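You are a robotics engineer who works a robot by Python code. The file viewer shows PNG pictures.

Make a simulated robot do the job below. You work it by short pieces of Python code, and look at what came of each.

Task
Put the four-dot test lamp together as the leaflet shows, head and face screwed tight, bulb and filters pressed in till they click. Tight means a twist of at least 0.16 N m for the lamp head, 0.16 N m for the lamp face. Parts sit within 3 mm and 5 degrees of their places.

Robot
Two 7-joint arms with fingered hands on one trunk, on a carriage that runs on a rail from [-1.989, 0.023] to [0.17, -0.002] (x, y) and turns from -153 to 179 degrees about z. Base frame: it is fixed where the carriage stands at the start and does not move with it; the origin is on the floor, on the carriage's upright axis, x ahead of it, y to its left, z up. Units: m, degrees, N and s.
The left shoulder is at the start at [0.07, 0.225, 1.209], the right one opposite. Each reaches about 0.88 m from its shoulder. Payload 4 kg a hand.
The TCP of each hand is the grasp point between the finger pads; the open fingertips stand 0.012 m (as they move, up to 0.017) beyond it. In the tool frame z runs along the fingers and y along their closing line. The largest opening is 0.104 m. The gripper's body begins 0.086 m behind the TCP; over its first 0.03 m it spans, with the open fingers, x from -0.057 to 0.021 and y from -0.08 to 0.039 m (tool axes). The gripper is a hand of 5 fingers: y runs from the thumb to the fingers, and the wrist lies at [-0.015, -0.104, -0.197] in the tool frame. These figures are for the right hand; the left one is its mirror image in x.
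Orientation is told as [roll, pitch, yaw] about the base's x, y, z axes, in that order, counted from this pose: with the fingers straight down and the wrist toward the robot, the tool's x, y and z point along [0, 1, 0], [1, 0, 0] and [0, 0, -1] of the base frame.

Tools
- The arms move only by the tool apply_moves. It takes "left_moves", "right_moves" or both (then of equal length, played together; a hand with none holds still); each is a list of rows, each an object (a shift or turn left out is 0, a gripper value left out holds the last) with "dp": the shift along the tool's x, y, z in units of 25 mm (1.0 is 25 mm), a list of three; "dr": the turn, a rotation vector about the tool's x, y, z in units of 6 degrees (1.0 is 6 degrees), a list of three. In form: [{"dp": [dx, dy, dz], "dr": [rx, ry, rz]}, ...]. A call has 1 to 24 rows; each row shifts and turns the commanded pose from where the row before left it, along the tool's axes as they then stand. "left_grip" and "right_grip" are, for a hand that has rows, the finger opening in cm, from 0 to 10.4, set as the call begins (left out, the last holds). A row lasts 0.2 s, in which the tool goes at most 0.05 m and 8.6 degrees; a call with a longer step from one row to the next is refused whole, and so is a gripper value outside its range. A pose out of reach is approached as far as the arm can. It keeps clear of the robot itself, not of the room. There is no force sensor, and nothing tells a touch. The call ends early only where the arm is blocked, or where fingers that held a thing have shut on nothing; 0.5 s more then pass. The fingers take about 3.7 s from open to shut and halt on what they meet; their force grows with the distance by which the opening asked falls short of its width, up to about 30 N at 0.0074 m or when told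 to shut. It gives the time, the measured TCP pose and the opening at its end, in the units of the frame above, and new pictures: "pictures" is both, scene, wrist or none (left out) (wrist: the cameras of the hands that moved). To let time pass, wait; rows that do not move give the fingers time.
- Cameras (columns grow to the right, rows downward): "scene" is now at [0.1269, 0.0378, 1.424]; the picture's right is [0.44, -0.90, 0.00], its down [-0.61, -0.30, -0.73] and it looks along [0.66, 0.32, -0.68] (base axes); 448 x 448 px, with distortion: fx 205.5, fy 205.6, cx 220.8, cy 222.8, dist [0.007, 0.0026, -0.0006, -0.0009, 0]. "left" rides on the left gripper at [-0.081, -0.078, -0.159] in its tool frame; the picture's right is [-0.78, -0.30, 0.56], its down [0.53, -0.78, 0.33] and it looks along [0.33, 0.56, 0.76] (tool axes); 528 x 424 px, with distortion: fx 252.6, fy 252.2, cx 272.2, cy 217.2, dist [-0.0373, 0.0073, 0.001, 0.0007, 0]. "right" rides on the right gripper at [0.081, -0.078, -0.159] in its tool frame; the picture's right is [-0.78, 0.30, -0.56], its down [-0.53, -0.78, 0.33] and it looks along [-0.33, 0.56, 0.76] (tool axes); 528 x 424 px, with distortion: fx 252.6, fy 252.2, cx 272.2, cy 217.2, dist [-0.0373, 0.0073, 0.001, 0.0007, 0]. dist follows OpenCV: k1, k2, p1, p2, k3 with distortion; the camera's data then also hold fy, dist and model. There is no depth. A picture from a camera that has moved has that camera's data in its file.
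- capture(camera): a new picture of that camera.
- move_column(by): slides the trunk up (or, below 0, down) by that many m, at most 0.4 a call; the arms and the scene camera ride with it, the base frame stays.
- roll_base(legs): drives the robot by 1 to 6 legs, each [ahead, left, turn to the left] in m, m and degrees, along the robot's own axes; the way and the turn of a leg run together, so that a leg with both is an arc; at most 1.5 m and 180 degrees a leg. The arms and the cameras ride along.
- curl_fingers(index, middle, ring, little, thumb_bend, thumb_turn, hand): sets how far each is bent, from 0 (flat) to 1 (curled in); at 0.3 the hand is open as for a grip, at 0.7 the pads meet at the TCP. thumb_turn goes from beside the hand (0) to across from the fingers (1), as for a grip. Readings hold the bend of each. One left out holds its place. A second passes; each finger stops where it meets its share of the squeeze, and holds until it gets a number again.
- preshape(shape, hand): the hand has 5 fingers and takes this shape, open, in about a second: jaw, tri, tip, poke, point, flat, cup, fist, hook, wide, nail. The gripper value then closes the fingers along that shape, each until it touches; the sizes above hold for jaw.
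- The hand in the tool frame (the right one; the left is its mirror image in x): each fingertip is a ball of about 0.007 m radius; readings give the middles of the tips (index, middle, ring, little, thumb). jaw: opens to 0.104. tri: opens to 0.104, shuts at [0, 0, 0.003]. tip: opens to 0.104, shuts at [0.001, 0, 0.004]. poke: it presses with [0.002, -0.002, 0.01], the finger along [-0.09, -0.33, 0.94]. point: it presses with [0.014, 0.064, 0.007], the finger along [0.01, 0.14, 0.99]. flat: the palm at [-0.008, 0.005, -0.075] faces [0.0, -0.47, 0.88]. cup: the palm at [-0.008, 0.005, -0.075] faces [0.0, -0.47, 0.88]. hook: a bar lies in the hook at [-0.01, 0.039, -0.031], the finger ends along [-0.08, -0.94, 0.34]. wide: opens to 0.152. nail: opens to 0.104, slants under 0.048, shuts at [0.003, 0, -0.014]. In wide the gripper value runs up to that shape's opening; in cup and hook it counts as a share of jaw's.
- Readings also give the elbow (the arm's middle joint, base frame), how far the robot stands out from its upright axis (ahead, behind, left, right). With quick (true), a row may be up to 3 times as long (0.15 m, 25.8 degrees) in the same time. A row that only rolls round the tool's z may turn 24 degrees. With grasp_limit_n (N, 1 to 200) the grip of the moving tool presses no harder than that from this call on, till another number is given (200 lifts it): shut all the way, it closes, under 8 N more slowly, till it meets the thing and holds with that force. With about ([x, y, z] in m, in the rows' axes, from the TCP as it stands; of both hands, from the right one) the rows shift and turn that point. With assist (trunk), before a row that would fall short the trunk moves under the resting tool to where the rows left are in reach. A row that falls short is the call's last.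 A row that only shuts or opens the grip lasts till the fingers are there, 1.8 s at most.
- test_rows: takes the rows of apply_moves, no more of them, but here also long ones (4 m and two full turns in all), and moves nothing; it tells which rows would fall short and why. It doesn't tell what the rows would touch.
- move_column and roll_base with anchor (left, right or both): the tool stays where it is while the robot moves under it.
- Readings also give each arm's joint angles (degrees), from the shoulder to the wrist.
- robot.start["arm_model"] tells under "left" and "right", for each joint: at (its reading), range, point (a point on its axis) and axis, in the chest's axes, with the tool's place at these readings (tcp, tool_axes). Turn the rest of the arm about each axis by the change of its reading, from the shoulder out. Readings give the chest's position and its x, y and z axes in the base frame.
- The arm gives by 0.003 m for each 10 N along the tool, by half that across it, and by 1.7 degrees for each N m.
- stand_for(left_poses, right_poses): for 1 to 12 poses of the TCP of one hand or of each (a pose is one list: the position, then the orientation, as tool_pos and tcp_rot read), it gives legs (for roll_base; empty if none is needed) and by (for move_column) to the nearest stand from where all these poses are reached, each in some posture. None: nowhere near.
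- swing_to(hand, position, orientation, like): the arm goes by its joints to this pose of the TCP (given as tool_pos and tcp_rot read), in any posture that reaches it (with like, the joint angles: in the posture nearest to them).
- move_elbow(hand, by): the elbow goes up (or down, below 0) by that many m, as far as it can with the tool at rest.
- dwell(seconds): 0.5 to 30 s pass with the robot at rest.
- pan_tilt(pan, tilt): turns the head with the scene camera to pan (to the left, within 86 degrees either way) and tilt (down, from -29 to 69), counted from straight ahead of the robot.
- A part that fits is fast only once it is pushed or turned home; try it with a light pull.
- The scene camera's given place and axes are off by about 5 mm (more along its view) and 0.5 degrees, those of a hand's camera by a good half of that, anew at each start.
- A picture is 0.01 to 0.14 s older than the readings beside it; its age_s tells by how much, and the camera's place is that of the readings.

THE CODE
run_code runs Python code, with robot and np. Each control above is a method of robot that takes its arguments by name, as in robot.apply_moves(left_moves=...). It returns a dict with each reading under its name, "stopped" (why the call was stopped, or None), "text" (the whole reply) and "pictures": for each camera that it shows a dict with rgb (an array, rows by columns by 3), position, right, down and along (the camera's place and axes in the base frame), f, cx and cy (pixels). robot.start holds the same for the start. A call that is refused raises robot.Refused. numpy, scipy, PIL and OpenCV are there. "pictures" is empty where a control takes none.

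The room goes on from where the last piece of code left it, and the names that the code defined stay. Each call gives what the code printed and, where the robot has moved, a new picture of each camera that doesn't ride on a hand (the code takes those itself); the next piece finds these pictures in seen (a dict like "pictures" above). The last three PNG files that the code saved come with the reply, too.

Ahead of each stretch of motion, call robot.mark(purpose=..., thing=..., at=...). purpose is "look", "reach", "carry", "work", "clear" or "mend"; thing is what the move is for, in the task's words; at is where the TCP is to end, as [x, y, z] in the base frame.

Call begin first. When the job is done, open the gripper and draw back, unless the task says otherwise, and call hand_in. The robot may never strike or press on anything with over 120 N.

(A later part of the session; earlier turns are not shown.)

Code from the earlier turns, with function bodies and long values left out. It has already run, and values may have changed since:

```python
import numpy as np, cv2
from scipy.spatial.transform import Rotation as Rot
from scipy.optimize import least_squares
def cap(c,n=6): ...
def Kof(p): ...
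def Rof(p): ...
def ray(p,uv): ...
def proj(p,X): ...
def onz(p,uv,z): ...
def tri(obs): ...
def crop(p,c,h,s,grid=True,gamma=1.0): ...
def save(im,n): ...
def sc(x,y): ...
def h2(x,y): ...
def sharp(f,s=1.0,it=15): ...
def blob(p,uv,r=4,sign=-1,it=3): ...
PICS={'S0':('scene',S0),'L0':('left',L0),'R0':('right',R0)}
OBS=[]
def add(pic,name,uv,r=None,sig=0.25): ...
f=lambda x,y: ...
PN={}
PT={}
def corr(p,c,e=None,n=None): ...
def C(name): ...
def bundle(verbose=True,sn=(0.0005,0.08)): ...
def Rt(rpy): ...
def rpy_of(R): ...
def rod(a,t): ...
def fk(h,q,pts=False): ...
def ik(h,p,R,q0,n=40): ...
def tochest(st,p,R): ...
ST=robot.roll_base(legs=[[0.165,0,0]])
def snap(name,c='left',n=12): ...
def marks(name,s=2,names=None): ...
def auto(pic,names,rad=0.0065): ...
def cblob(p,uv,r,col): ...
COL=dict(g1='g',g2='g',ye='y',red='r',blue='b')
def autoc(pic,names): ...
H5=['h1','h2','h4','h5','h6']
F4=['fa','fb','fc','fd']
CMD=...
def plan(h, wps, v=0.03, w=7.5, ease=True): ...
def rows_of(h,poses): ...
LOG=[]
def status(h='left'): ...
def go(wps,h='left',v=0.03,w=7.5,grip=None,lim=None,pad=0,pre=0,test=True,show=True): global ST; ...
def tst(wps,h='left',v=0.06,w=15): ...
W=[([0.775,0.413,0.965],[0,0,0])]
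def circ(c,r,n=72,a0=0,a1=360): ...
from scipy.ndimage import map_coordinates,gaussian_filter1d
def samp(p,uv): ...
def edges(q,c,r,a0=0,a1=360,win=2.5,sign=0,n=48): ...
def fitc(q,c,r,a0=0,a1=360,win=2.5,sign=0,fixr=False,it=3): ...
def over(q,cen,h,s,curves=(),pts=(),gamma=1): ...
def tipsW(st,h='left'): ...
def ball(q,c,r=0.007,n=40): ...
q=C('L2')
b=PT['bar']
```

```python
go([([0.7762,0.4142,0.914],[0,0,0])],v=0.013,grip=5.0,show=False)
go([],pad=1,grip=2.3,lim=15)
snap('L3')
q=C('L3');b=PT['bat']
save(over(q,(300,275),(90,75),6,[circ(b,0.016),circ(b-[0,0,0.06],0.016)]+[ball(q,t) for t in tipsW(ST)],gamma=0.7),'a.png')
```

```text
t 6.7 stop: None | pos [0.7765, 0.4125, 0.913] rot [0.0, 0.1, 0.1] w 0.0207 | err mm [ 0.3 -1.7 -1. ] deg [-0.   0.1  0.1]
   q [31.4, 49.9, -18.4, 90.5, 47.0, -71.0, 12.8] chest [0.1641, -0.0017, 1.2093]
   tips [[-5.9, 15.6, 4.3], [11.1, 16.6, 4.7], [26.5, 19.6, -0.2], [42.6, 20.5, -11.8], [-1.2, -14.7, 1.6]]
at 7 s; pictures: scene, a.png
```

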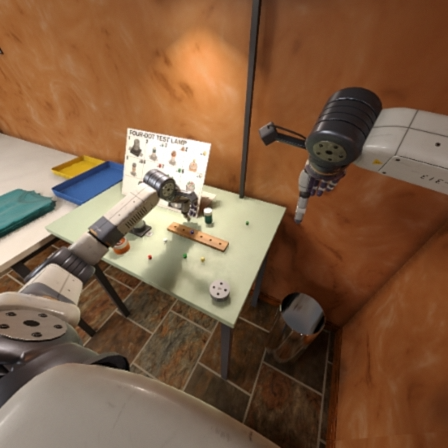

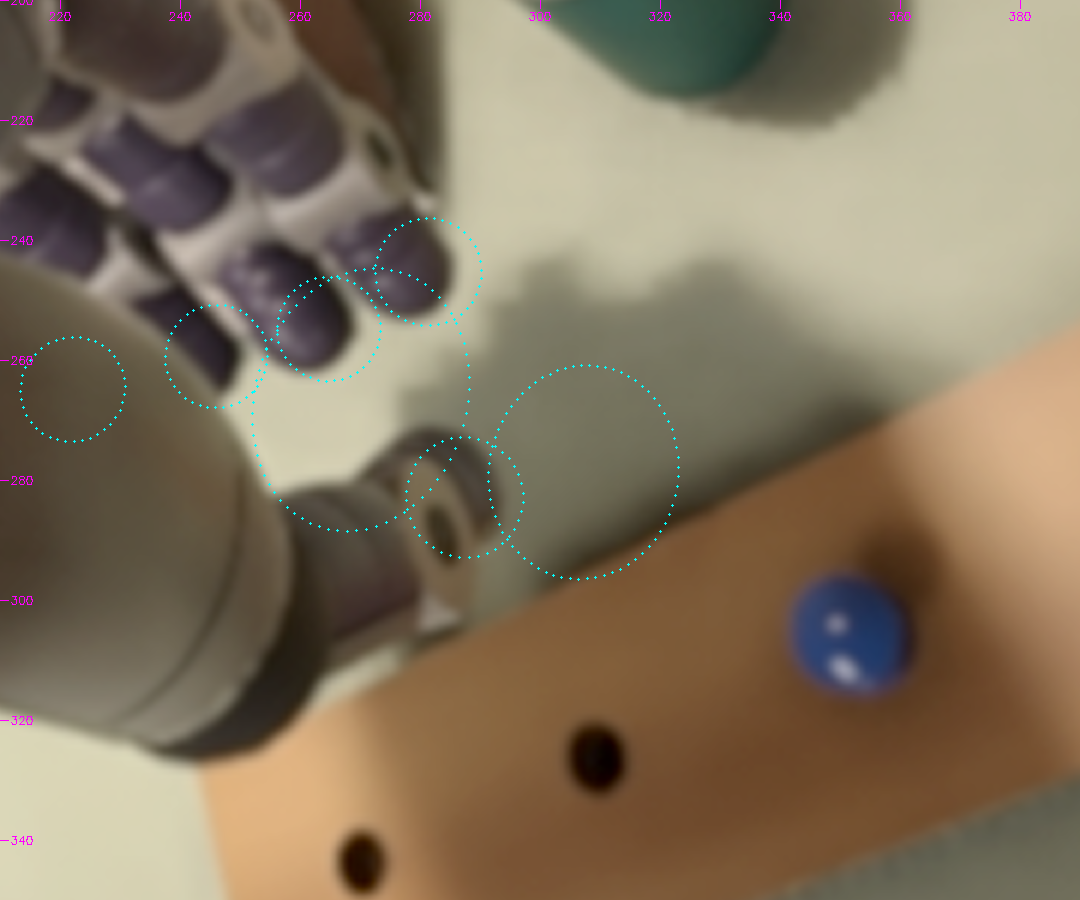

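```python
snap('S3','scene',6);snap('R3','right')
print(LOG[-2][3]['text'][:700]); print(ST['text'][-300:])
save(marks('L3'),'a.png');save(marks('R3'),'b.png');save(crop(C('S3'),(195,220),(50,40),10),'c.png')
```

```text
clock: 5.3
left_tool_pos: [0.7766, 0.4126, 0.9126]
left_tcp_rot: [0.0, 0.1, 0.1]
left_gripper_width: 0.0492
left_shape: jaw
left_bend: [0.51, 0.51, 0.51, 0.51, 0.5, 1.0]
left_fingertips: [[-0.0062, 0.0324, 0.004], [0.0118, 0.0315, 0.0037], [0.0274, 0.0329, 0.0004], [0.0429, 0.0348, -0.0129], [0.0005, -0.0318, 0.0036]]
left_joint angles: [31.4, 49.8, -18.4, 90.5, 47.0, -70.9, 12.8]
left_elbow: [0.3635, 0.4812, 1.0281]
right_tool_pos: [0.7164, 0.0345, 1.1405]
right_tcp_rot: [0.0, 0.0, 0.0]
right_gripper_width: 0.1035
right_shape: jaw
right_bend: [0.3, 0.3, 0.3, 0.3, 0.3, 0.97]
right_fingertips: [[0.0057, 0.0577, 0.0032], [-0.0106, 0.0592, 0.0037], [-0.0282, 0.0586, 0.0002], [-0.0438, 0.0571, -
t the tool's z of: [100.0, -160.0]
trunk travel left (down, up): [-0.704, 0.236]
robot x, y, heading: [0.1635, -0.0011, 0.2]
stands out: [0.669, 2.375, 0.555, 0.349]
chest position: [0.1641, -0.0017, 1.2093]
chest axes: [[1.0, 0.0, 0.0], [0.0, 1.0, 0.0], [0.0, 0.0, 1.0]]
head pan, tilt: [26.2, 42.8]
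at 7 s; pictures: a.png, b.png, c.png
```

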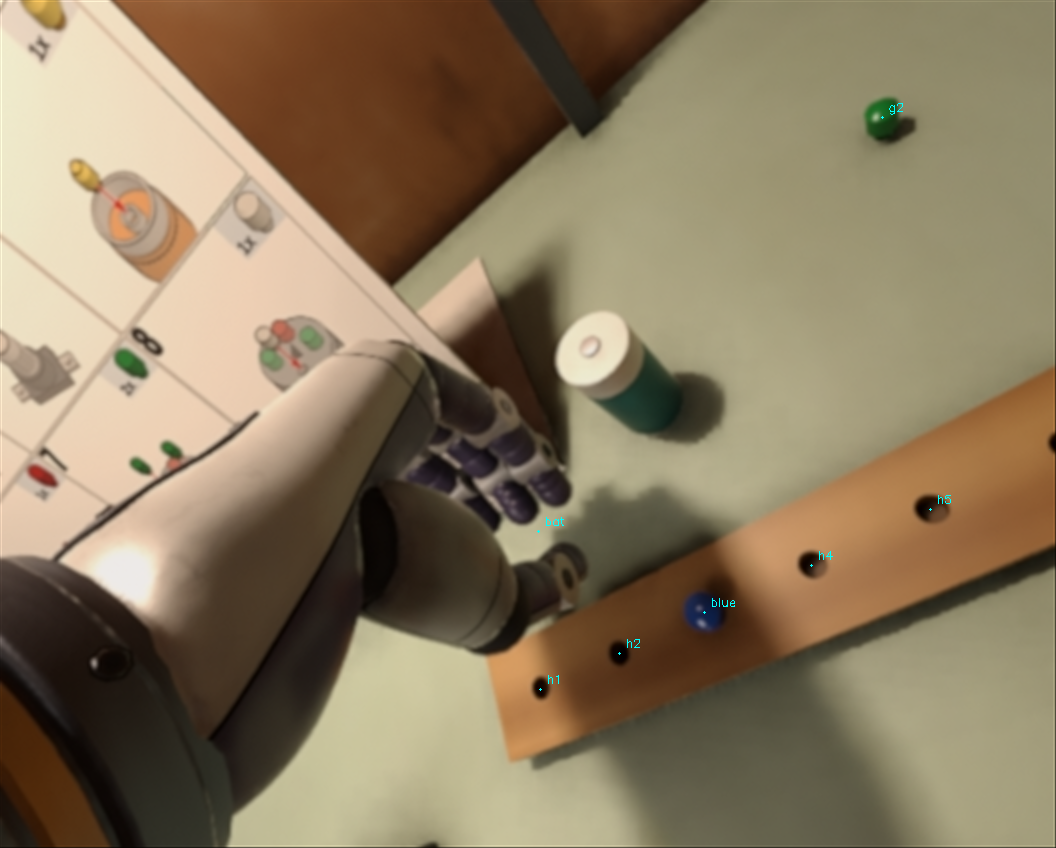

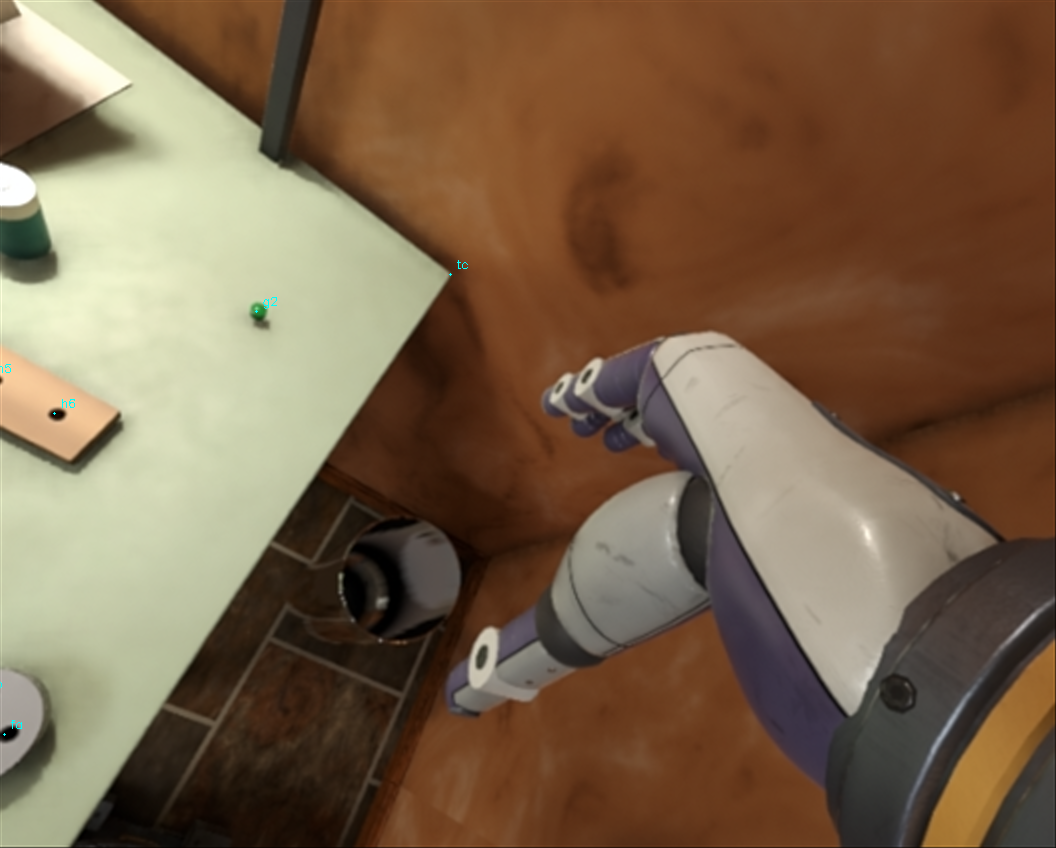

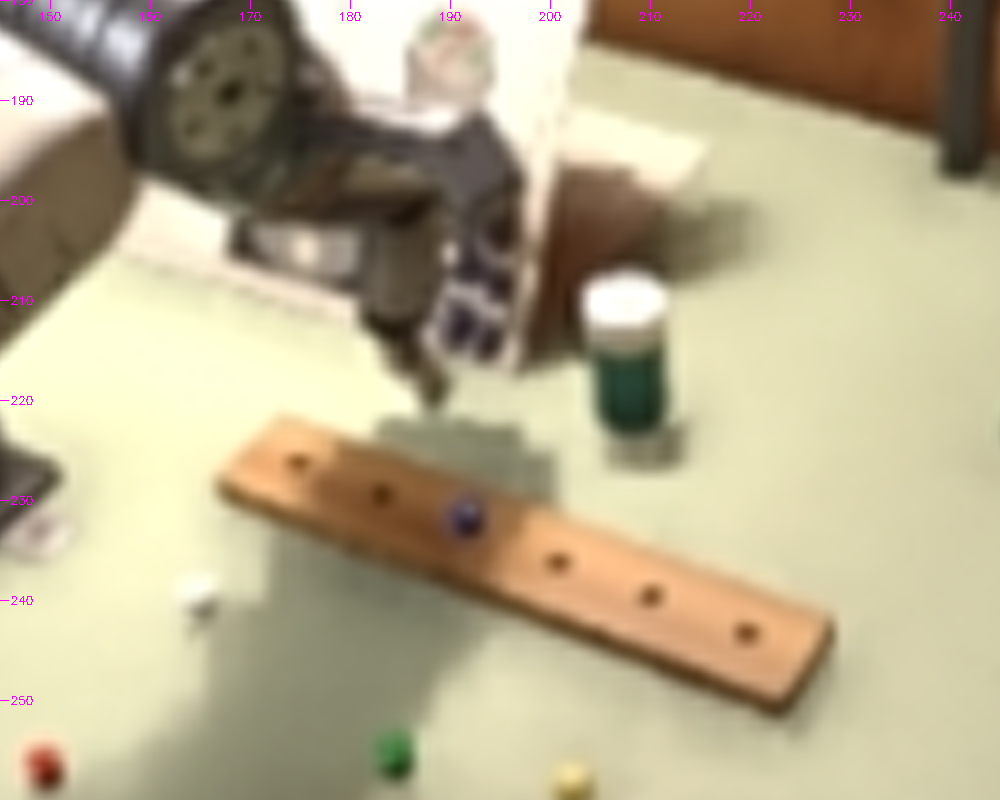

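```python
q=C('L3'); c0=onz(q,(297,175),0.9203); c,r,e=fitc(q,c0,0.016,sign=-1); print(c,r,e, onz(C('S3'),(207.5,209.8),0.9203))
auto('L3',['h1','h2']);autoc('L3',['g2','blue']); add('L3','bat2',proj(q,c),None,0.3); PT['bat2']=c
def tcp_for(X,off,rpy): return np.array(X)-Rt(rpy)@np.array(off)
g=tcp_for(c,[0.002,0,-0.0065],[0,0,-30]); print(g)
robot.mark(purpose='mend',thing='battery',at=g.tolist())
go([([0.778,0.408,0.942],[0,0,-5]),([0.80,0.378,0.953],[0,0,-20]),([g[0],g[1],0.948],[0,0,-30])],grip=5.6,v=0.016,lim=200)
snap('L4');save(marks('L4'),'a.png')
```

```text
[0.8337 0.3684 0.9203] 0.016442946647520496 0.07378718375521232 [0.8349 0.3684 0.9203]
[0.8327 0.3666 0.9138]
t 8.7 stop: None | pos [0.8316, 0.3654, 0.9477] rot [-0.2, 0.1, -30.0] w 0.0555 | err mm [-1.1 -1.2 -0.3] deg [-0.12  0.19  0.  ]
   q [49.2, 41.6, -24.3, 71.6, 63.8, -75.6, -24.2] chest [0.164, -0.0016, 1.2089]
   tips [[-6.0, 34.4, 3.7], [11.5, 35.4, 4.1], [26.8, 35.8, -0.2], [42.6, 37.0, -11.7], [0.2, -35.7, 2.9]]
at 9 s; pictures: scene, a.png
```

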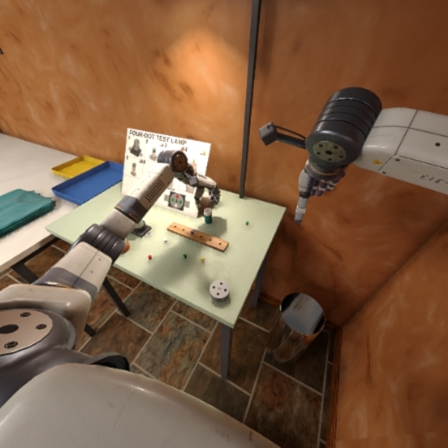

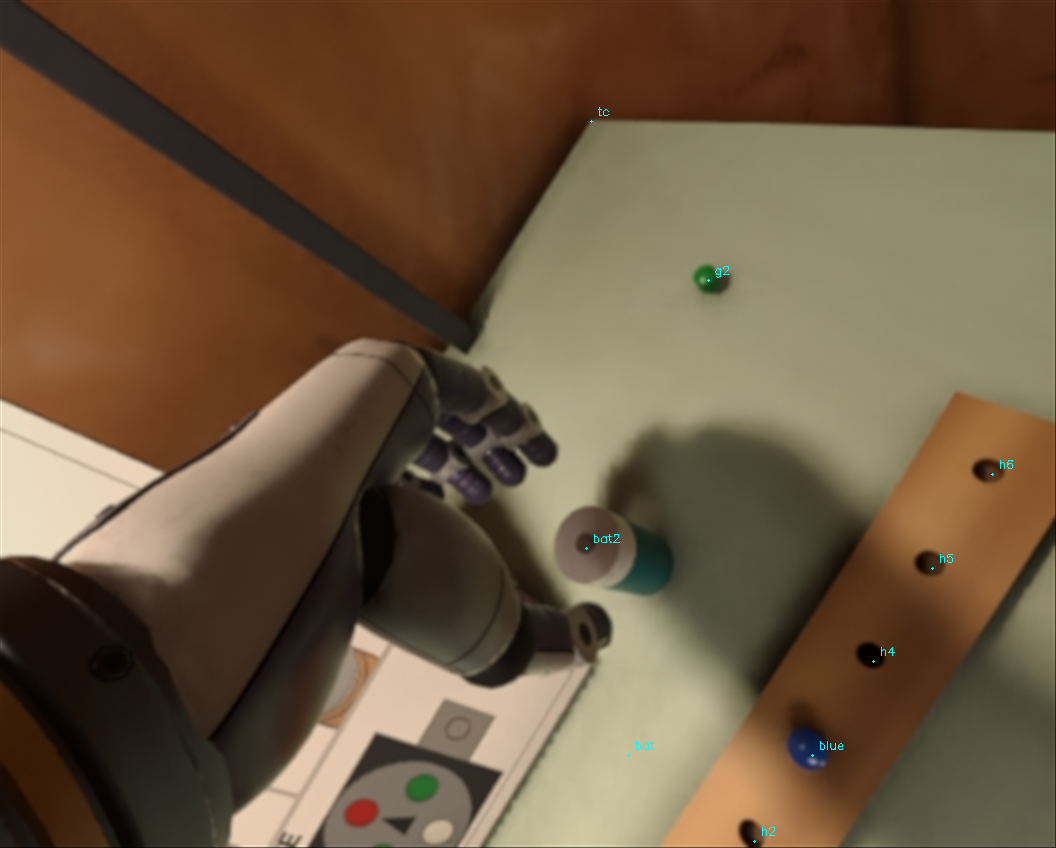

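```python
def autoh(pic,names,r=0.0043,sig=0.25,win=4,pr=True):
    q=C(pic)
    for n in names:
        u=blob(q,proj(q,PT[n]),0.0065*q['f']/((PT[n]-q['position'])@q['along'])+1)
        c,rr,e=fitc(q,onz(q,u,PT[n][2]),r,win=2.5,sign=1)
        if pr: print(pic,n,((c-PT[n])*1000).round(1)[:2],round(rr*1000,2),round(e,2))
        add(pic,n,proj(q,c),None,sig)
autoh('L2',['h2','h4','h5','h6']);autoh('L3',['h1','h2','h4','h5']);autoh('L4',['h2','h4','h5','h6']);autoc('L4',['g2','blue'])
add('L4','tc',(296,60),None,0.7)
q=C('L4');c,r,e=fitc(q,onz(q,(294,272.5),0.9203),0.0163);print(c,r,e);add('L4','bat2',proj(q,c),None,0.4)
bundle(['bat2','bar','h1','h6','fa'],sn=(0.0007,0.08))
g=tcp_for(PT['bat2'],[0.002,0,0.0065],[0,0,-30]); print(g)
q=C('L4');b=PT['bat2']
save(over(q,(300,275),(90,75),6,[circ(b,0.0163),circ(b-[0,0,0.06],0.0163)]+[ball(q,t) for t in tipsW(ST)],gamma=0.7),'a.png')
```

```text
L2 h2 [ 0.2 -0.1] 4.17 0.09
L2 h4 [-0.3 -0.5] 4.34 0.0
L2 h5 [-0.6 -0.5] 4.42 0.06
L2 h6 [-0.5 -0.3] 4.38 0.04
L3 h1 [ 0.6 -0. ] 4.09 0.01
L3 h2 [0.6 0.2] 4.26 0.04
L3 h4 [ 0.2 -0.3] 4.42 0.05
L3 h5 [-0.  -0.3] 4.47 0.05
L4 h2 [ 2.3 -1.2] 4.38 0.05
L4 h4 [ 2.1 -1.3] 4.33 0.03
L4 h5 [ 1.7 -1.2] 4.44 0.0
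L4 h6 [ 1.9 -1. ] 4.46 0.04
[0.8353 0.3668 0.9203] 0.015863028149172412 0.09877475834214888
cost 18.342716220032468 153
scene [-0.7 -0.6 -8.7] [-0.58  0.2   0.01] +- [2.5 2.9 2.8] [0.22 0.18 0.18]
left [ 1.4 -0.5  3.2] [-0.05  0.29  0.07] +- [1.7 1.5 2.3] [0.12 0.13 0.13]
right [ 2.5  2.4 -0.1] [ 0.13 -0.17 -0.05] +- [1.9 1.8 2.4] [0.18 0.17 0.16]
bar [0.6655 0.5794 0.9464] [2.8 3.3 4.1]
bat2 [0.8331 0.3661 0.9207] [2.2 1.6 3.3]
fa [0.5705 0.1628 0.8851] [1.5 1.4 2.7]
h1 [0.7355 0.4616 0.875 ] [1.6 1.6 2.7]
h6 [0.7331 0.2616 0.8751] [1.5 1.4 2.7]
[0.8321 0.3643 0.9272]
at 9 s; pictures: a.png
```

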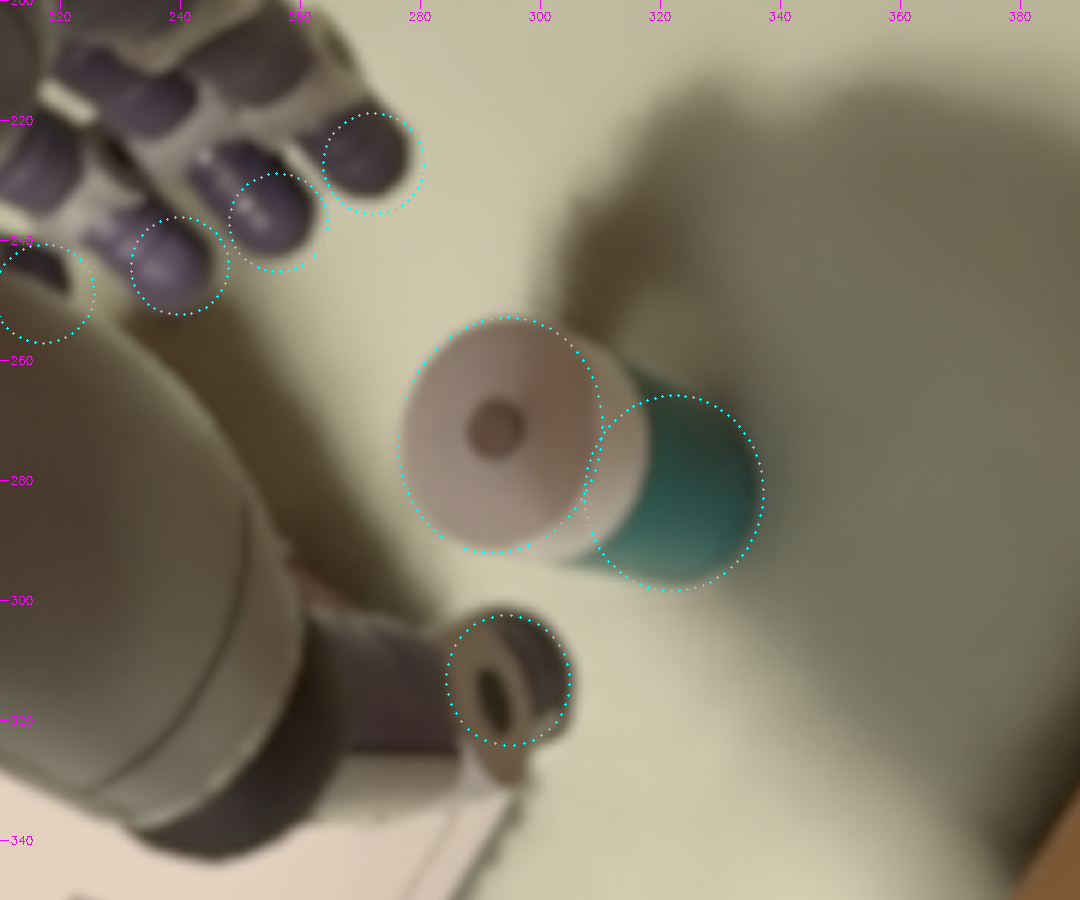

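```python
CMD['left'][0]=CMD['left'][0]+np.array([-0.0005,-0.0013,-0.0005]); CMD['left'][1]=Rot.from_rotvec(np.radians([-0.03,0.15,0.07])).as_matrix()@CMD['left'][1]
g=tcp_for(PT['bat2'],[0.002,0,-0.0065],[0,0,-30]); print(g)
robot.mark(purpose='reach',thing='battery',at=g.tolist())
go([(g,[0,0,-30])],v=0.012,grip=4.8)
snap('L5');q=C('L5');b=PT['bat2']
c,r,e=fitc(q,b,0.016);print(c,r,e)
save(over(q,(290,275),(90,75),5,[circ(b,0.0163),circ(b-[0,0,0.06],0.0163)]+[ball(q,t) for t in tipsW(ST)],gamma=0.7),'a.png')
```

```text
[0.8321 0.3643 0.9142]
t 9.8 stop: None | pos [0.8314, 0.3647, 0.9142] rot [-0.1, 0.0, -29.8] w 0.0481 | err mm [-0.7  0.4 -0. ] deg [-0.09  0.05  0.2 ]
   q [46.1, 40.7, -24.3, 70.3, 63.2, -71.9, -25.8] chest [0.1639, -0.0014, 1.2089]
   tips [[-5.5, 31.0, 4.0], [11.4, 30.6, 4.1], [27.4, 32.1, -0.5], [43.3, 34.4, -12.6], [0.0, -33.4, 2.9]]
[0.8335 0.365  0.9207] 0.01613466302101049 0.12910183126640248
at 10 s; pictures: scene, a.png
```

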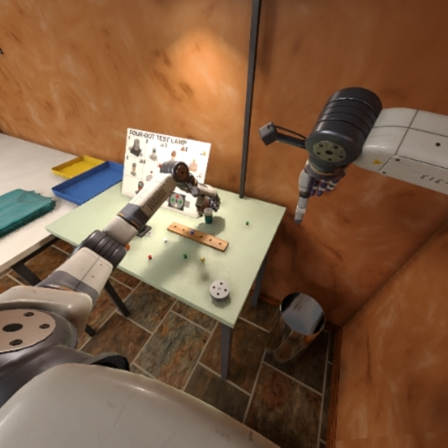

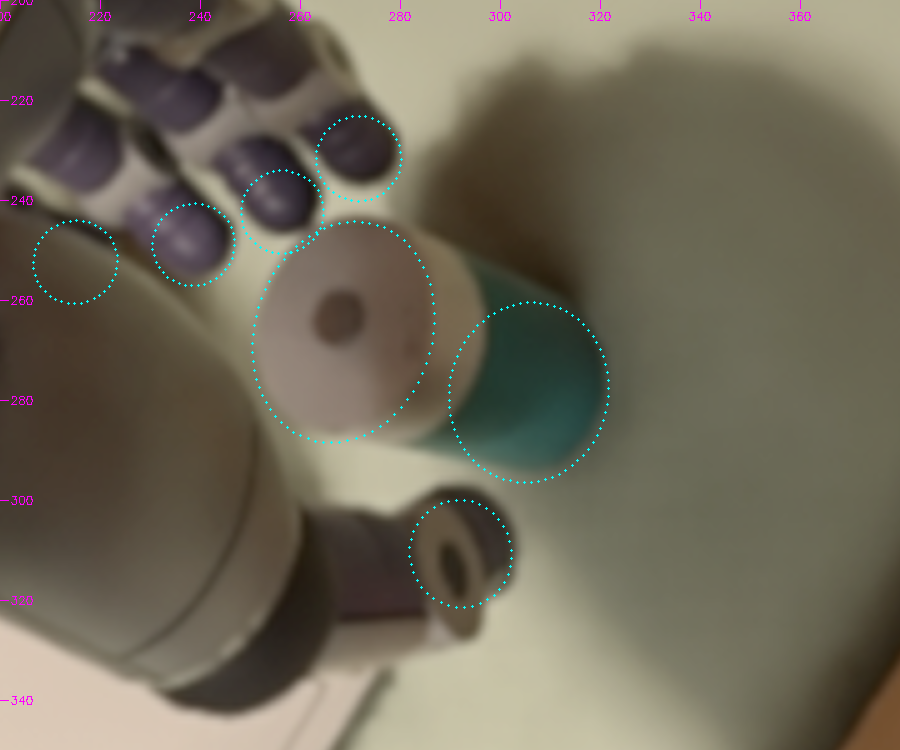

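```python
add('L5','bat2',proj(q,c),None,0.4); autoh('L5',['h4','h5','h6'],pr=False);autoc('L5',['g2','blue'])
go([],pad=1,grip=2.3,lim=12)
snap('L6');q=C('L6');b=PT['bat2']
c,r,e=fitc(q,b,0.016);print(c,r,e)
save(over(q,(290,275),(90,75),5,[circ(b,0.0163),circ(b-[0,0,0.06],0.0163)]+[ball(q,t) for t in tipsW(ST)],gamma=0.7),'a.png')
```

```text
t 10.9 stop: None | pos [0.8323, 0.3637, 0.915] rot [-0.1, 0.0, -29.8] w 0.0285 | err mm [ 0.2 -0.6  0.8] deg [-0.09  0.05  0.2 ]
   q [46.1, 40.7, -24.3, 70.4, 63.2, -71.9, -25.7] chest [0.1636, -0.0014, 1.2089]
   tips [[-5.2, 21.8, 3.8], [11.3, 21.8, 4.1], [26.7, 15.7, 1.0], [42.8, 17.5, -11.9], [0.3, -18.5, 2.1]]
[0.8333 0.3659 0.9207] 0.01652053199469587 0.371956847545274
at 11 s; pictures: scene, a.png
```

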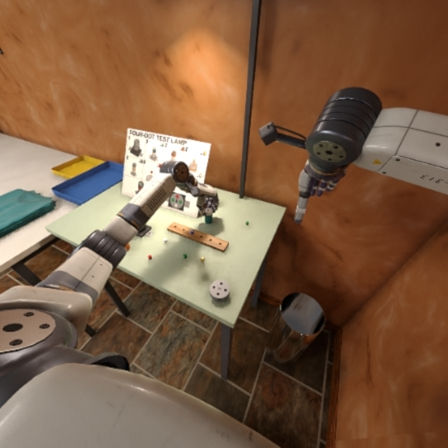

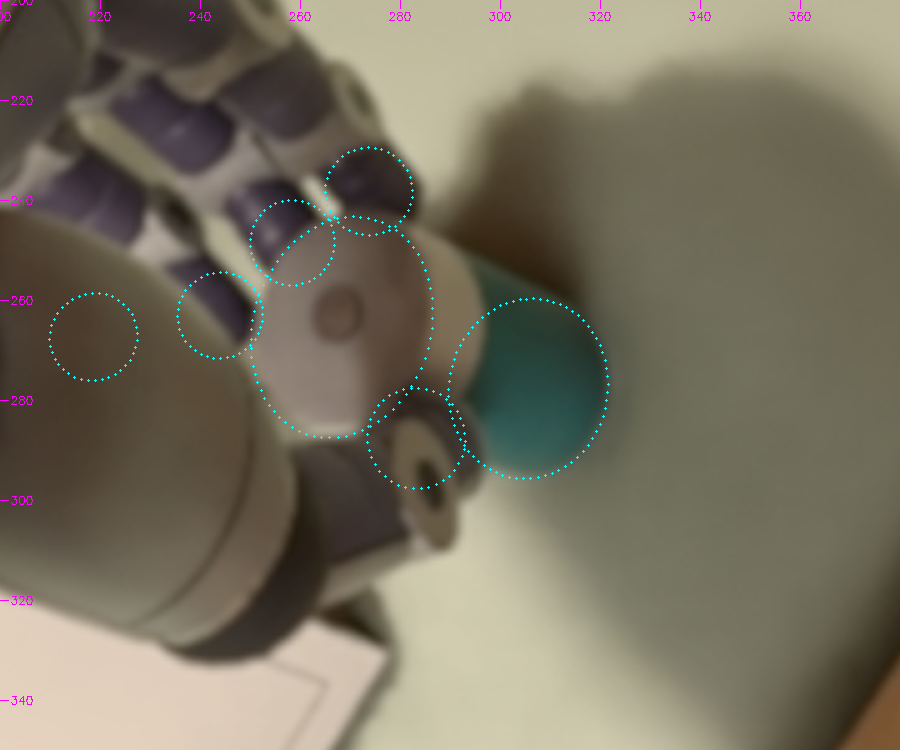

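```python
def intool(q,X):
    st=q['st']; return (np.array(X)-st['left_tool_pos'])@Rt(st['left_tcp_rot'])
print(intool(C('L6'),PT['bat2']))
robot.mark(purpose='carry',thing='battery',at=[0.665,0.578,0.963])
go([([0.828,0.368,0.945],[0,0,-30]),([0.795,0.41,1.0],[0,0,-20]),([0.685,0.572,1.035],[0,0,10])],v=[0.016,0.03,0.035])
snap('L7');save(marks('L7'),'a.png')
q=C('L7');b=PT['bar']
save(over(q,(310,280),(90,75),6,[circ(b,0.017),circ(b,0.02)],gamma=0.7),'b.png')
```

```text
[ 0.0024 -0.0005 -0.0057]
t 13.6 stop: None | pos [0.6873, 0.572, 1.034] rot [-0.1, -0.5, 10.0] w 0.0275 | err mm [ 2.3  0.  -1. ] deg [-0.01 -0.51 -0.  ]
   q [16.1, 72.4, 5.5, 91.5, 66.4, -74.8, 9.4] chest [0.1638, -0.0012, 1.2089]
   tips [[-5.2, 21.8, 3.8], [11.3, 21.8, 4.1], [26.7, 15.7, 1.0], [42.8, 17.5, -11.9], [0.3, -18.5, 2.1]]
at 14 s; pictures: scene, a.png, b.png
```

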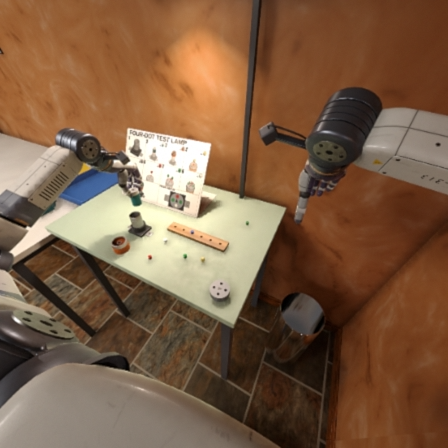

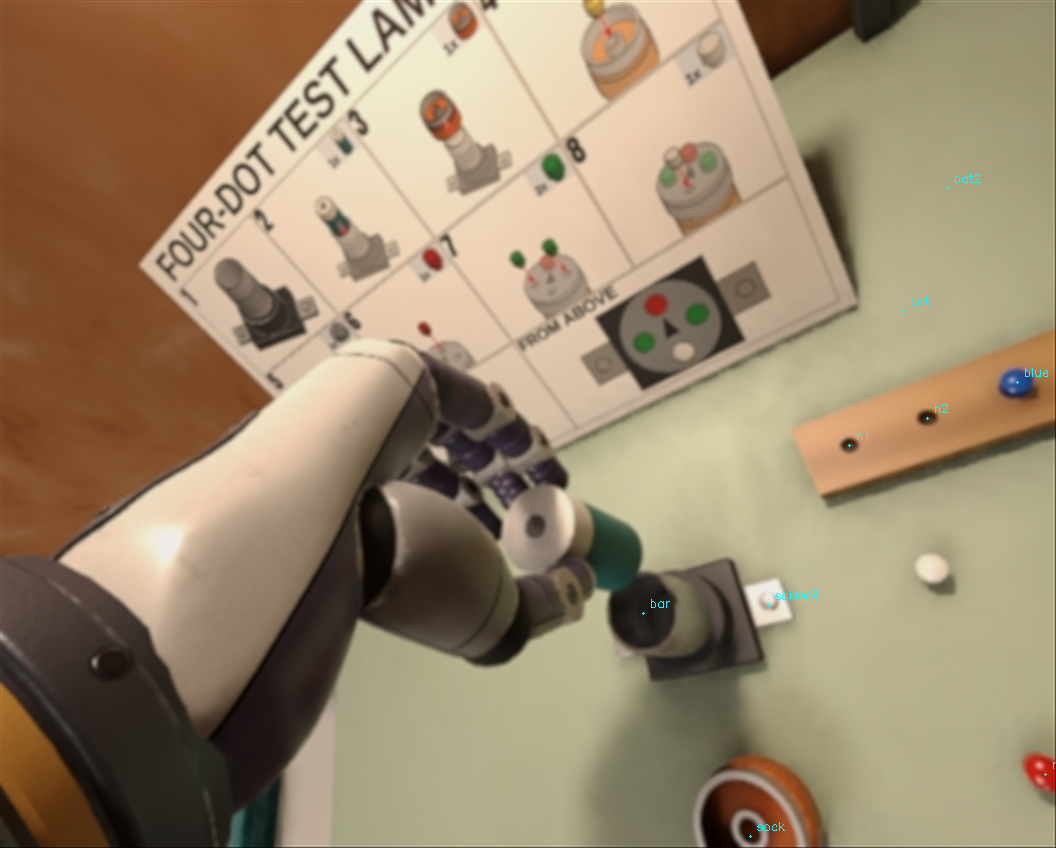

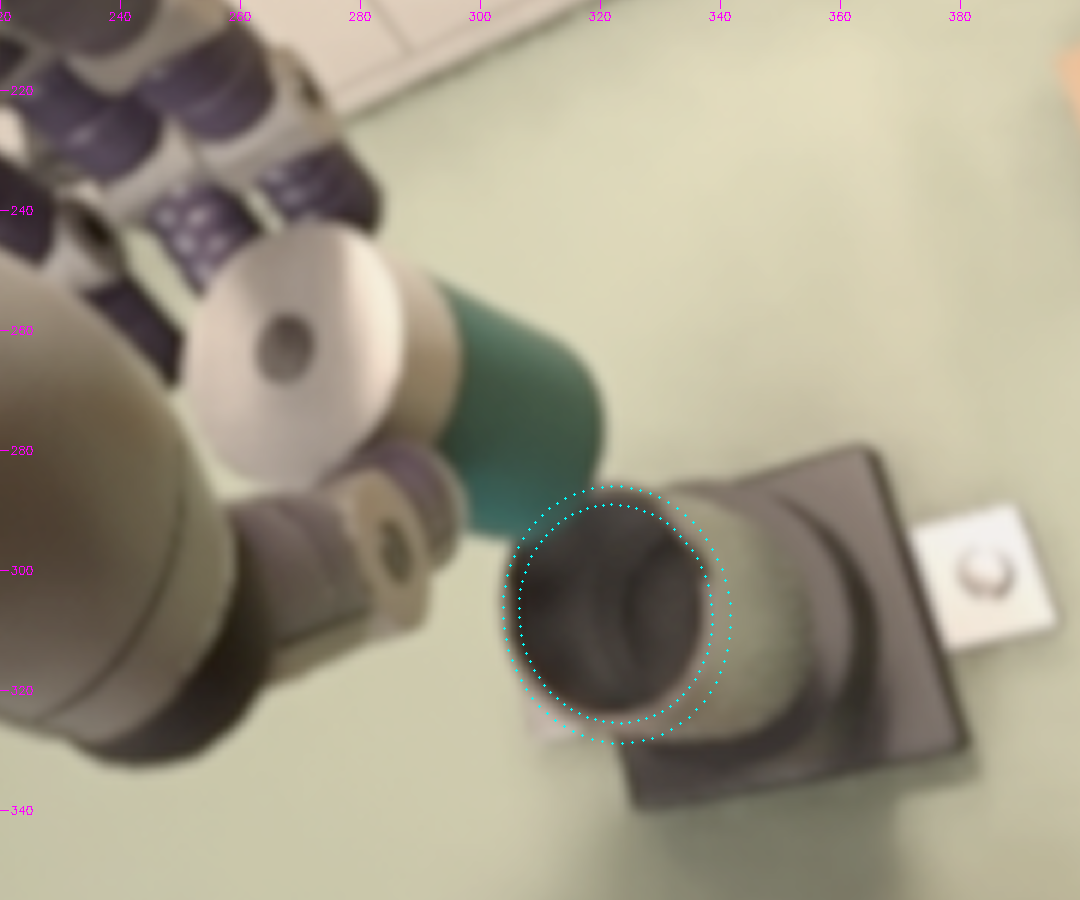

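```python
q=C('L7')
c,r,e=fitc(q,PT['bar']+[0.001,0,0],0.0166,a0=150,a1=320,sign=1);print('inner',c,r,e)
c2,r2,e2=fitc(q,c,0.0195,a0=60,a1=150,sign=1,fixr=True);print('outer',c2,r2,e2)
add('L7','bar',proj(q,c),None,0.4); autoh('L7',['h1','h2']);autoc('L7',['blue']); add('L7','screwR',(384.6,300.3),None,0.5); add('L7','sock',(374.5,414.5),None,0.7)
qq=C('L1');cc,rr,e=fitc(qq,PT['bar'],r,a0=190,a1=400,sign=1,fixr=True);print(cc,rr,e);add('L1','bar',proj(qq,cc),None,0.4)
add('L7','wh',(466,284),None,0.6);add('L1','wh',(344.4,253.6),None,0.6);add('L0','wh',(308.3,182.5),None,0.7);add('S1','wh',(164.8,239.7),None,0.6)
bundle(['bar','wh','sock','h1'],sn=(0.0007,0.08))
q=C('L7');st=q['st'];Rn=Rt(st['left_tcp_rot']);pn=np.array(st['left_tool_pos'])
q0=corr(PICS['L7'][1],'left')
top,r,e=fitc(q0,pn+Rn@[0.0024,-0.0005,-0.0062],0.016);print('top',intool(q0,top),r,e)
bot,r,e=fitc(q0,pn+Rn@[0.0024,-0.0005,0.0528],0.016,a0=240,a1=330,fixr=True);print('bot',intool(q0,bot),r,e)
b=PT['bar']
save(over(q,(310,280),(70,55),7,[circ(b,0.0166),circ(b,0.0195)],gamma=0.7),'a.png')
save(np.hstack([over(q0,(288,268),(45,40),7,[circ(top,0.016),circ(pn+Rn@(intool(q0,top)+[0,0,0.059]),0.016)],gamma=0.7),crop(C('L6'),(288,268),(45,40),7,gamma=0.7)]),'b.png')
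print(PN['L7'])
```

```text
inner [0.6674 0.5807 0.9464] 0.017505822886641147 0.10843046559345405
outer [0.6672 0.5796 0.9464] 0.0195 0.11730198846061912
L7 h1 [0.7 0.1] 4.18 0.01
L7 h2 [0.7 0.1] 4.19 0.0
[0.665  0.5815 0.9464] 0.017505822886641147 0.17912430372077887
cost 27.3492222353011 182
scene [-1.  -0.4 -9.3] [-0.6   0.21  0.02] +- [2.4 2.9 2.5] [0.21 0.17 0.16]
left [ 1.  -0.   3.1] [-0.08  0.27  0.03] +- [1.6 1.3 2.2] [0.11 0.12 0.12]
right [ 2.5  2.4 -0.3] [ 0.14 -0.14 -0.06] +- [1.8 1.7 2.3] [0.18 0.17 0.16]
bar [0.6669 0.5828 0.9442] [1.5 1.6 3. ]
h1 [0.7356 0.4622 0.875 ] [1.3 1.3 2.6]
sock [0.5658 0.5751 0.8942] [1.4 1.5 2.8]
wh [0.6616 0.4539 0.8727] [1.4 1.3 3.2]
top [ 0.0027  0.0021 -0.0062] 0.016499327936860948 0.26243752079996735
bot [0.0033 0.0014 0.0528] 0.016 0.003066678046749905
[-0.0005  0.0001  0.0007  0.0001  0.0004  0.0001]
at 14 s; pictures: a.png, b.png
```

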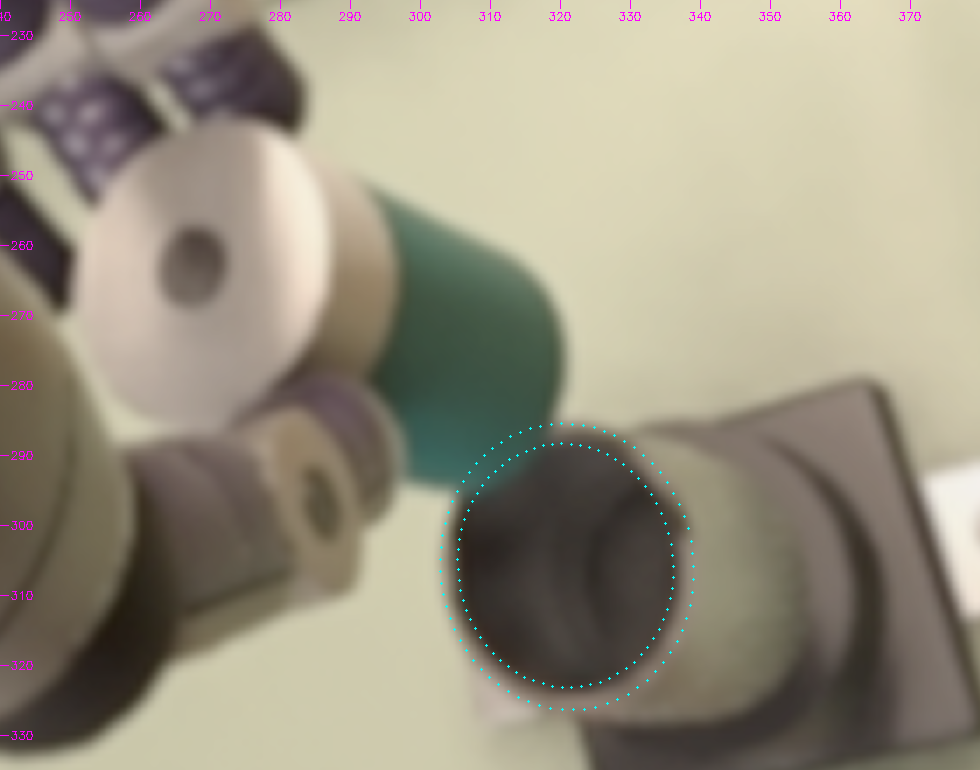

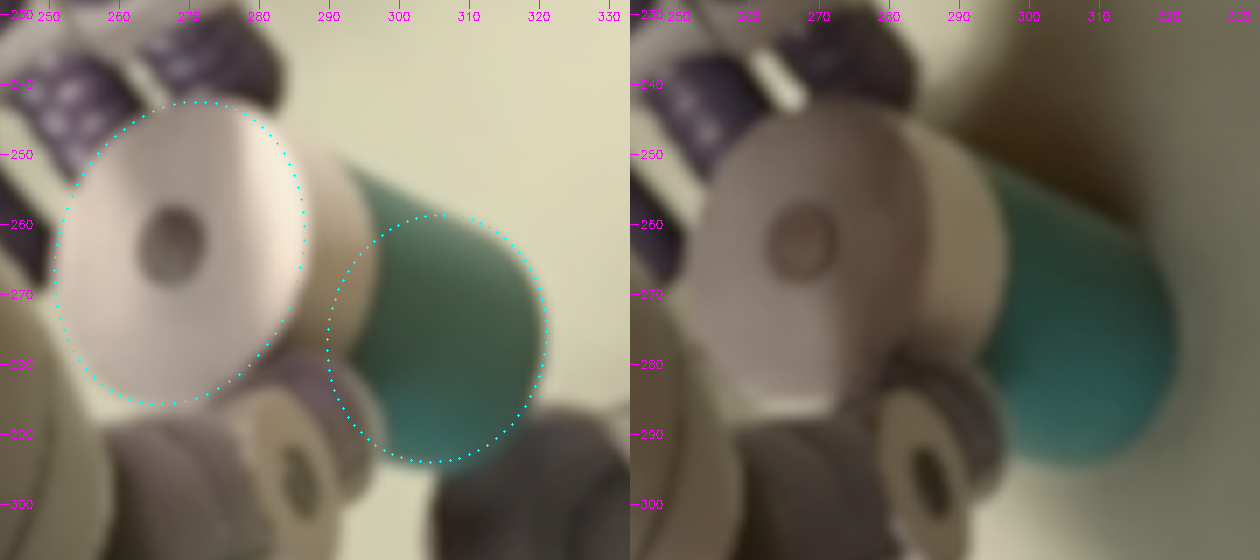

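```python
BOFF=np.array([0.003,0.0015,0.0528])
g=tcp_for(PT['bar']+[0,0,0.006],BOFF,[0,0,15]);print(g)
go([(g,[0,0,15])],v=0.012)
snap('L8');snap('S8','scene',6)
autoh('L8',['h1','h2'])
q=C('L8');st=q['st'];Rn=Rt(st['left_tcp_rot']);pn=np.array(st['left_tool_pos']);b=PT['bar']
print(pn+Rn@BOFF-b)
save(np.hstack([over(q,(310,280),(45,45),7,[circ(b,0.0175),circ(b,0.020),circ(b-[0,0,0.055],0.021)],gamma=0.7),crop(q,(310,280),(45,45),7,gamma=0.7)]),'a.png')
save(crop(C('S8'),(132,210),(30,30),12),'b.png')
```

```text
[0.6662 0.5795 1.003 ]
t 14.8 stop: None | pos [0.6671, 0.5804, 1.0016] rot [-0.2, -0.5, 14.9] w 0.0275 | err mm [ 0.9  0.9 -1.4] deg [-0.06 -0.53 -0.1 ]
   q [2.0, 69.6, 16.9, 95.3, 61.6, -73.2, 13.8] chest [0.1637, -0.0012, 1.2089]
   tips [[-5.2, 21.8, 3.8], [11.3, 21.8, 4.1], [26.7, 15.7, 1.0], [42.8, 17.5, -11.9], [0.3, -18.5, 2.1]]
L8 h1 [ 0.6 -0.2] 4.14 0.01
L8 h2 [ 0.6 -0.2] 4.19 0.07
[0.0014 0.0009 0.0046]
at 15 s; pictures: scene, a.png, b.png
```

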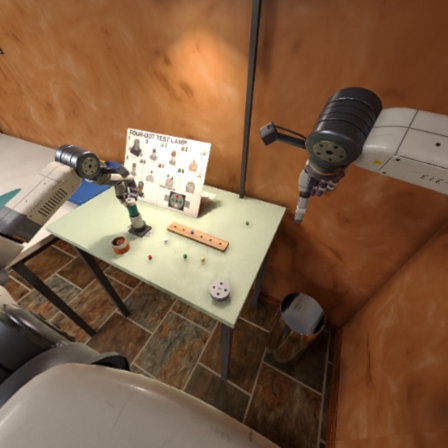

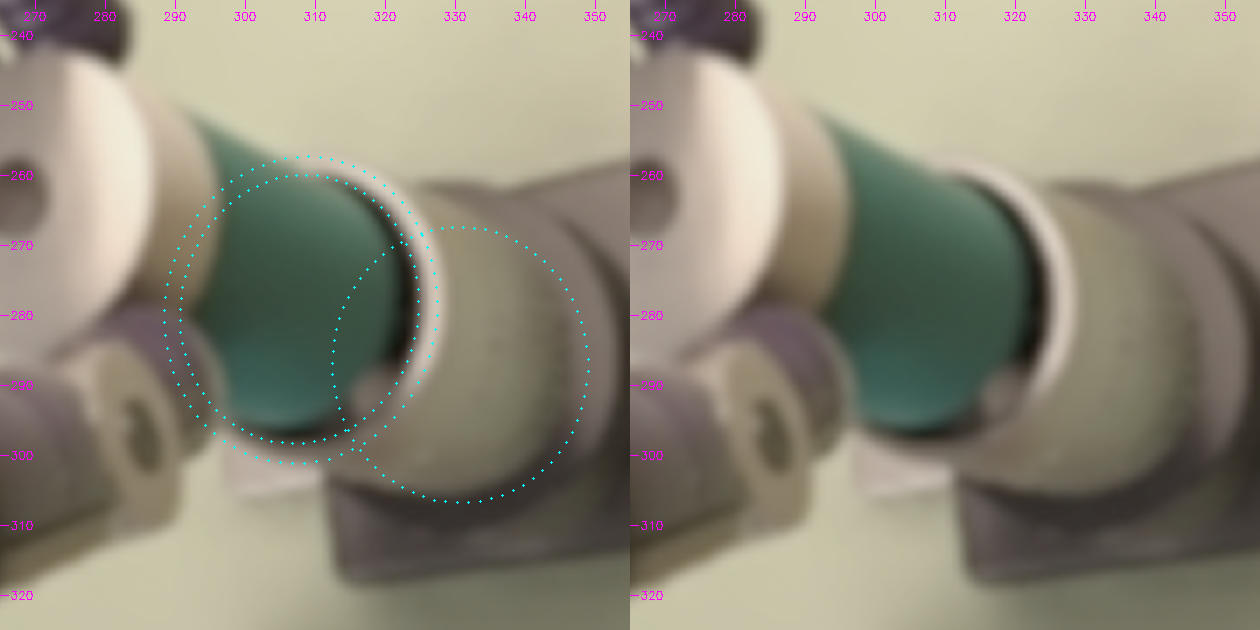

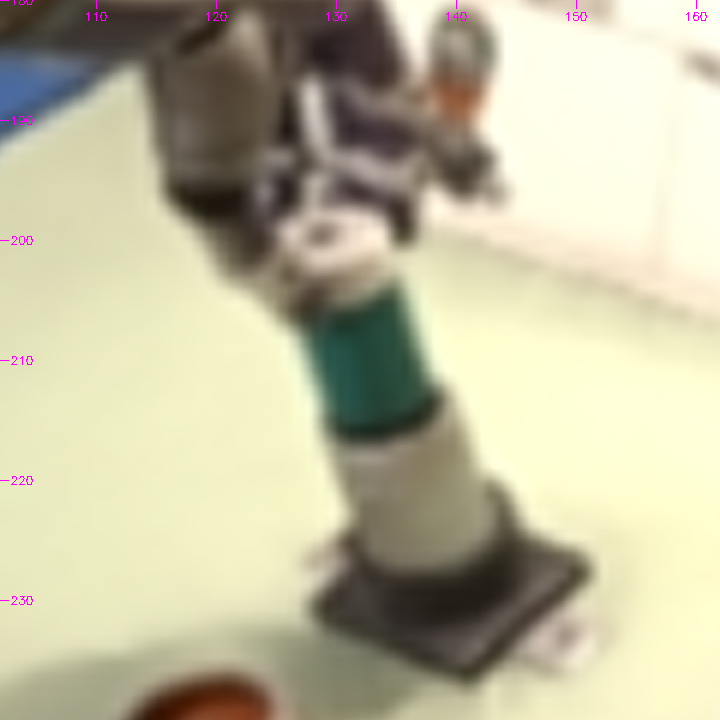

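```python
c,r,e=fitc(q,b,0.0175,a0=265,a1=370,sign=1,fixr=True);print(c,r,e); add('L8','bar',proj(q,c),None,0.5)
d=c-(pn+Rn@BOFF);print(d)
g2=g+[-0.0008,-0.0009,0]
go([([g2[0],g2[1],1.000],[0,0,15]),([g2[0],g2[1],0.988],[0,0,15])],v=0.005)
snap('L9')
a=crop(C('L9'),(300,275),(50,45),6,gamma=0.7)
save(np.hstack([crop(C('L8'),(300,275),(50,45),6,gamma=0.7),a]),'a.png')
```

```text
[0.6673 0.5823 0.9442] 0.0175 0.0788685296277021
[-0.0009 -0.0013 -0.0046]
t 16.0 stop: None | pos [0.6655, 0.58, 0.9885] rot [-0.2, -0.4, 14.9] w 0.0275 | err mm [0.1 1.4 0.5] deg [-0.09 -0.44 -0.1 ]
   q [0.6, 68.3, 17.2, 95.5, 60.5, -72.1, 13.6] chest [0.1639, -0.0012, 1.2089]
   tips [[-5.2, 21.8, 3.8], [11.3, 21.8, 4.1], [26.7, 15.7, 1.0], [42.8, 17.5, -11.9], [0.3, -18.5, 2.1]]
at 16 s; pictures: scene, a.png
```

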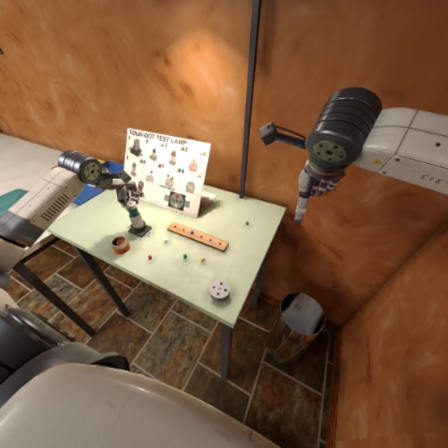

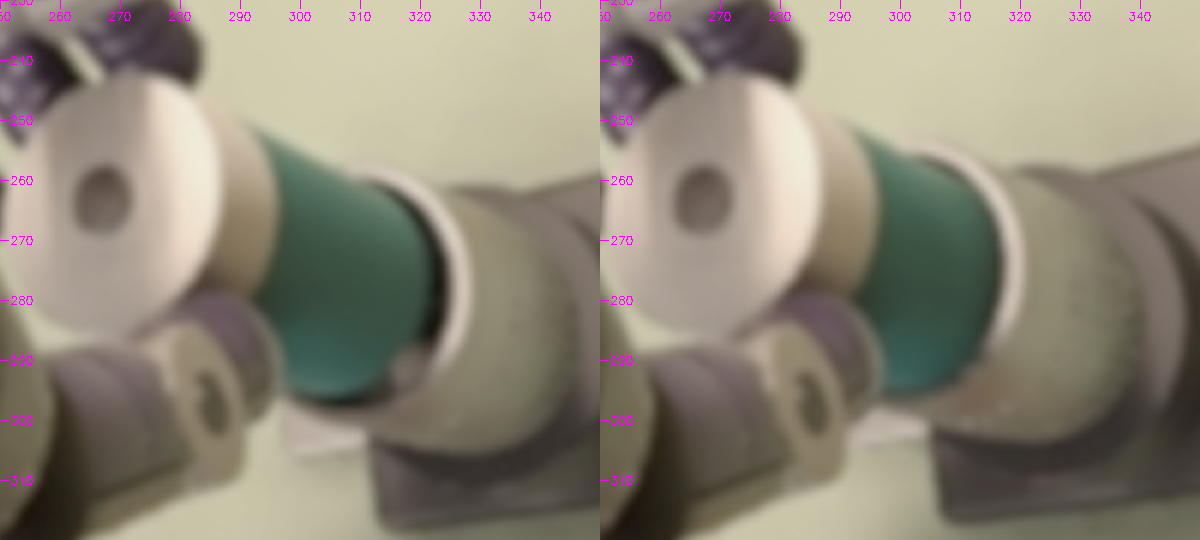

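```python
go([([g2[0],g2[1],0.959],[0,0,15])],v=0.008)
robot.mark(purpose='clear',thing='battery',at=[g2[0],g2[1],0.985])
go([],pad=1,grip=4.2)
snap('L10');save(marks('L10'),'a.png')
q=C('L10');save(over(q,(290,275),(60,45),7,[circ(b,0.0175),circ(b,0.020)],gamma=0.7),'b.png')
```

```text
t 17.1 stop: None | pos [0.6653, 0.5793, 0.959] rot [-0.1, -0.4, 14.9] w 0.0275 | err mm [-0.1  0.7  0. ] deg [ 0.01 -0.41 -0.1 ]
   q [-1.4, 66.8, 16.0, 94.7, 59.0, -68.7, 13.3] chest [0.1639, -0.0012, 1.2092]
   tips [[-5.2, 21.8, 3.8], [11.3, 21.8, 4.1], [26.7, 15.7, 1.0], [42.8, 17.5, -11.9], [0.3, -18.5, 2.1]]
t 18.1 stop: None | pos [0.6654, 0.5793, 0.9591] rot [-0.1, -0.4, 14.9] w 0.0411 | err mm [-0.   0.7  0.1] deg [ 0.01 -0.41 -0.1 ]
   q [-1.4, 66.7, 16.0, 94.7, 59.0, -68.6, 13.3] chest [0.1638, -0.0014, 1.2091]
   tips [[-5.9, 27.8, 4.6], [10.3, 27.5, 4.2], [27.3, 29.2, 1.0], [42.6, 31.3, -11.7], [-0.7, -28.4, 2.7]]
at 18 s; pictures: scene, a.png, b.png
```

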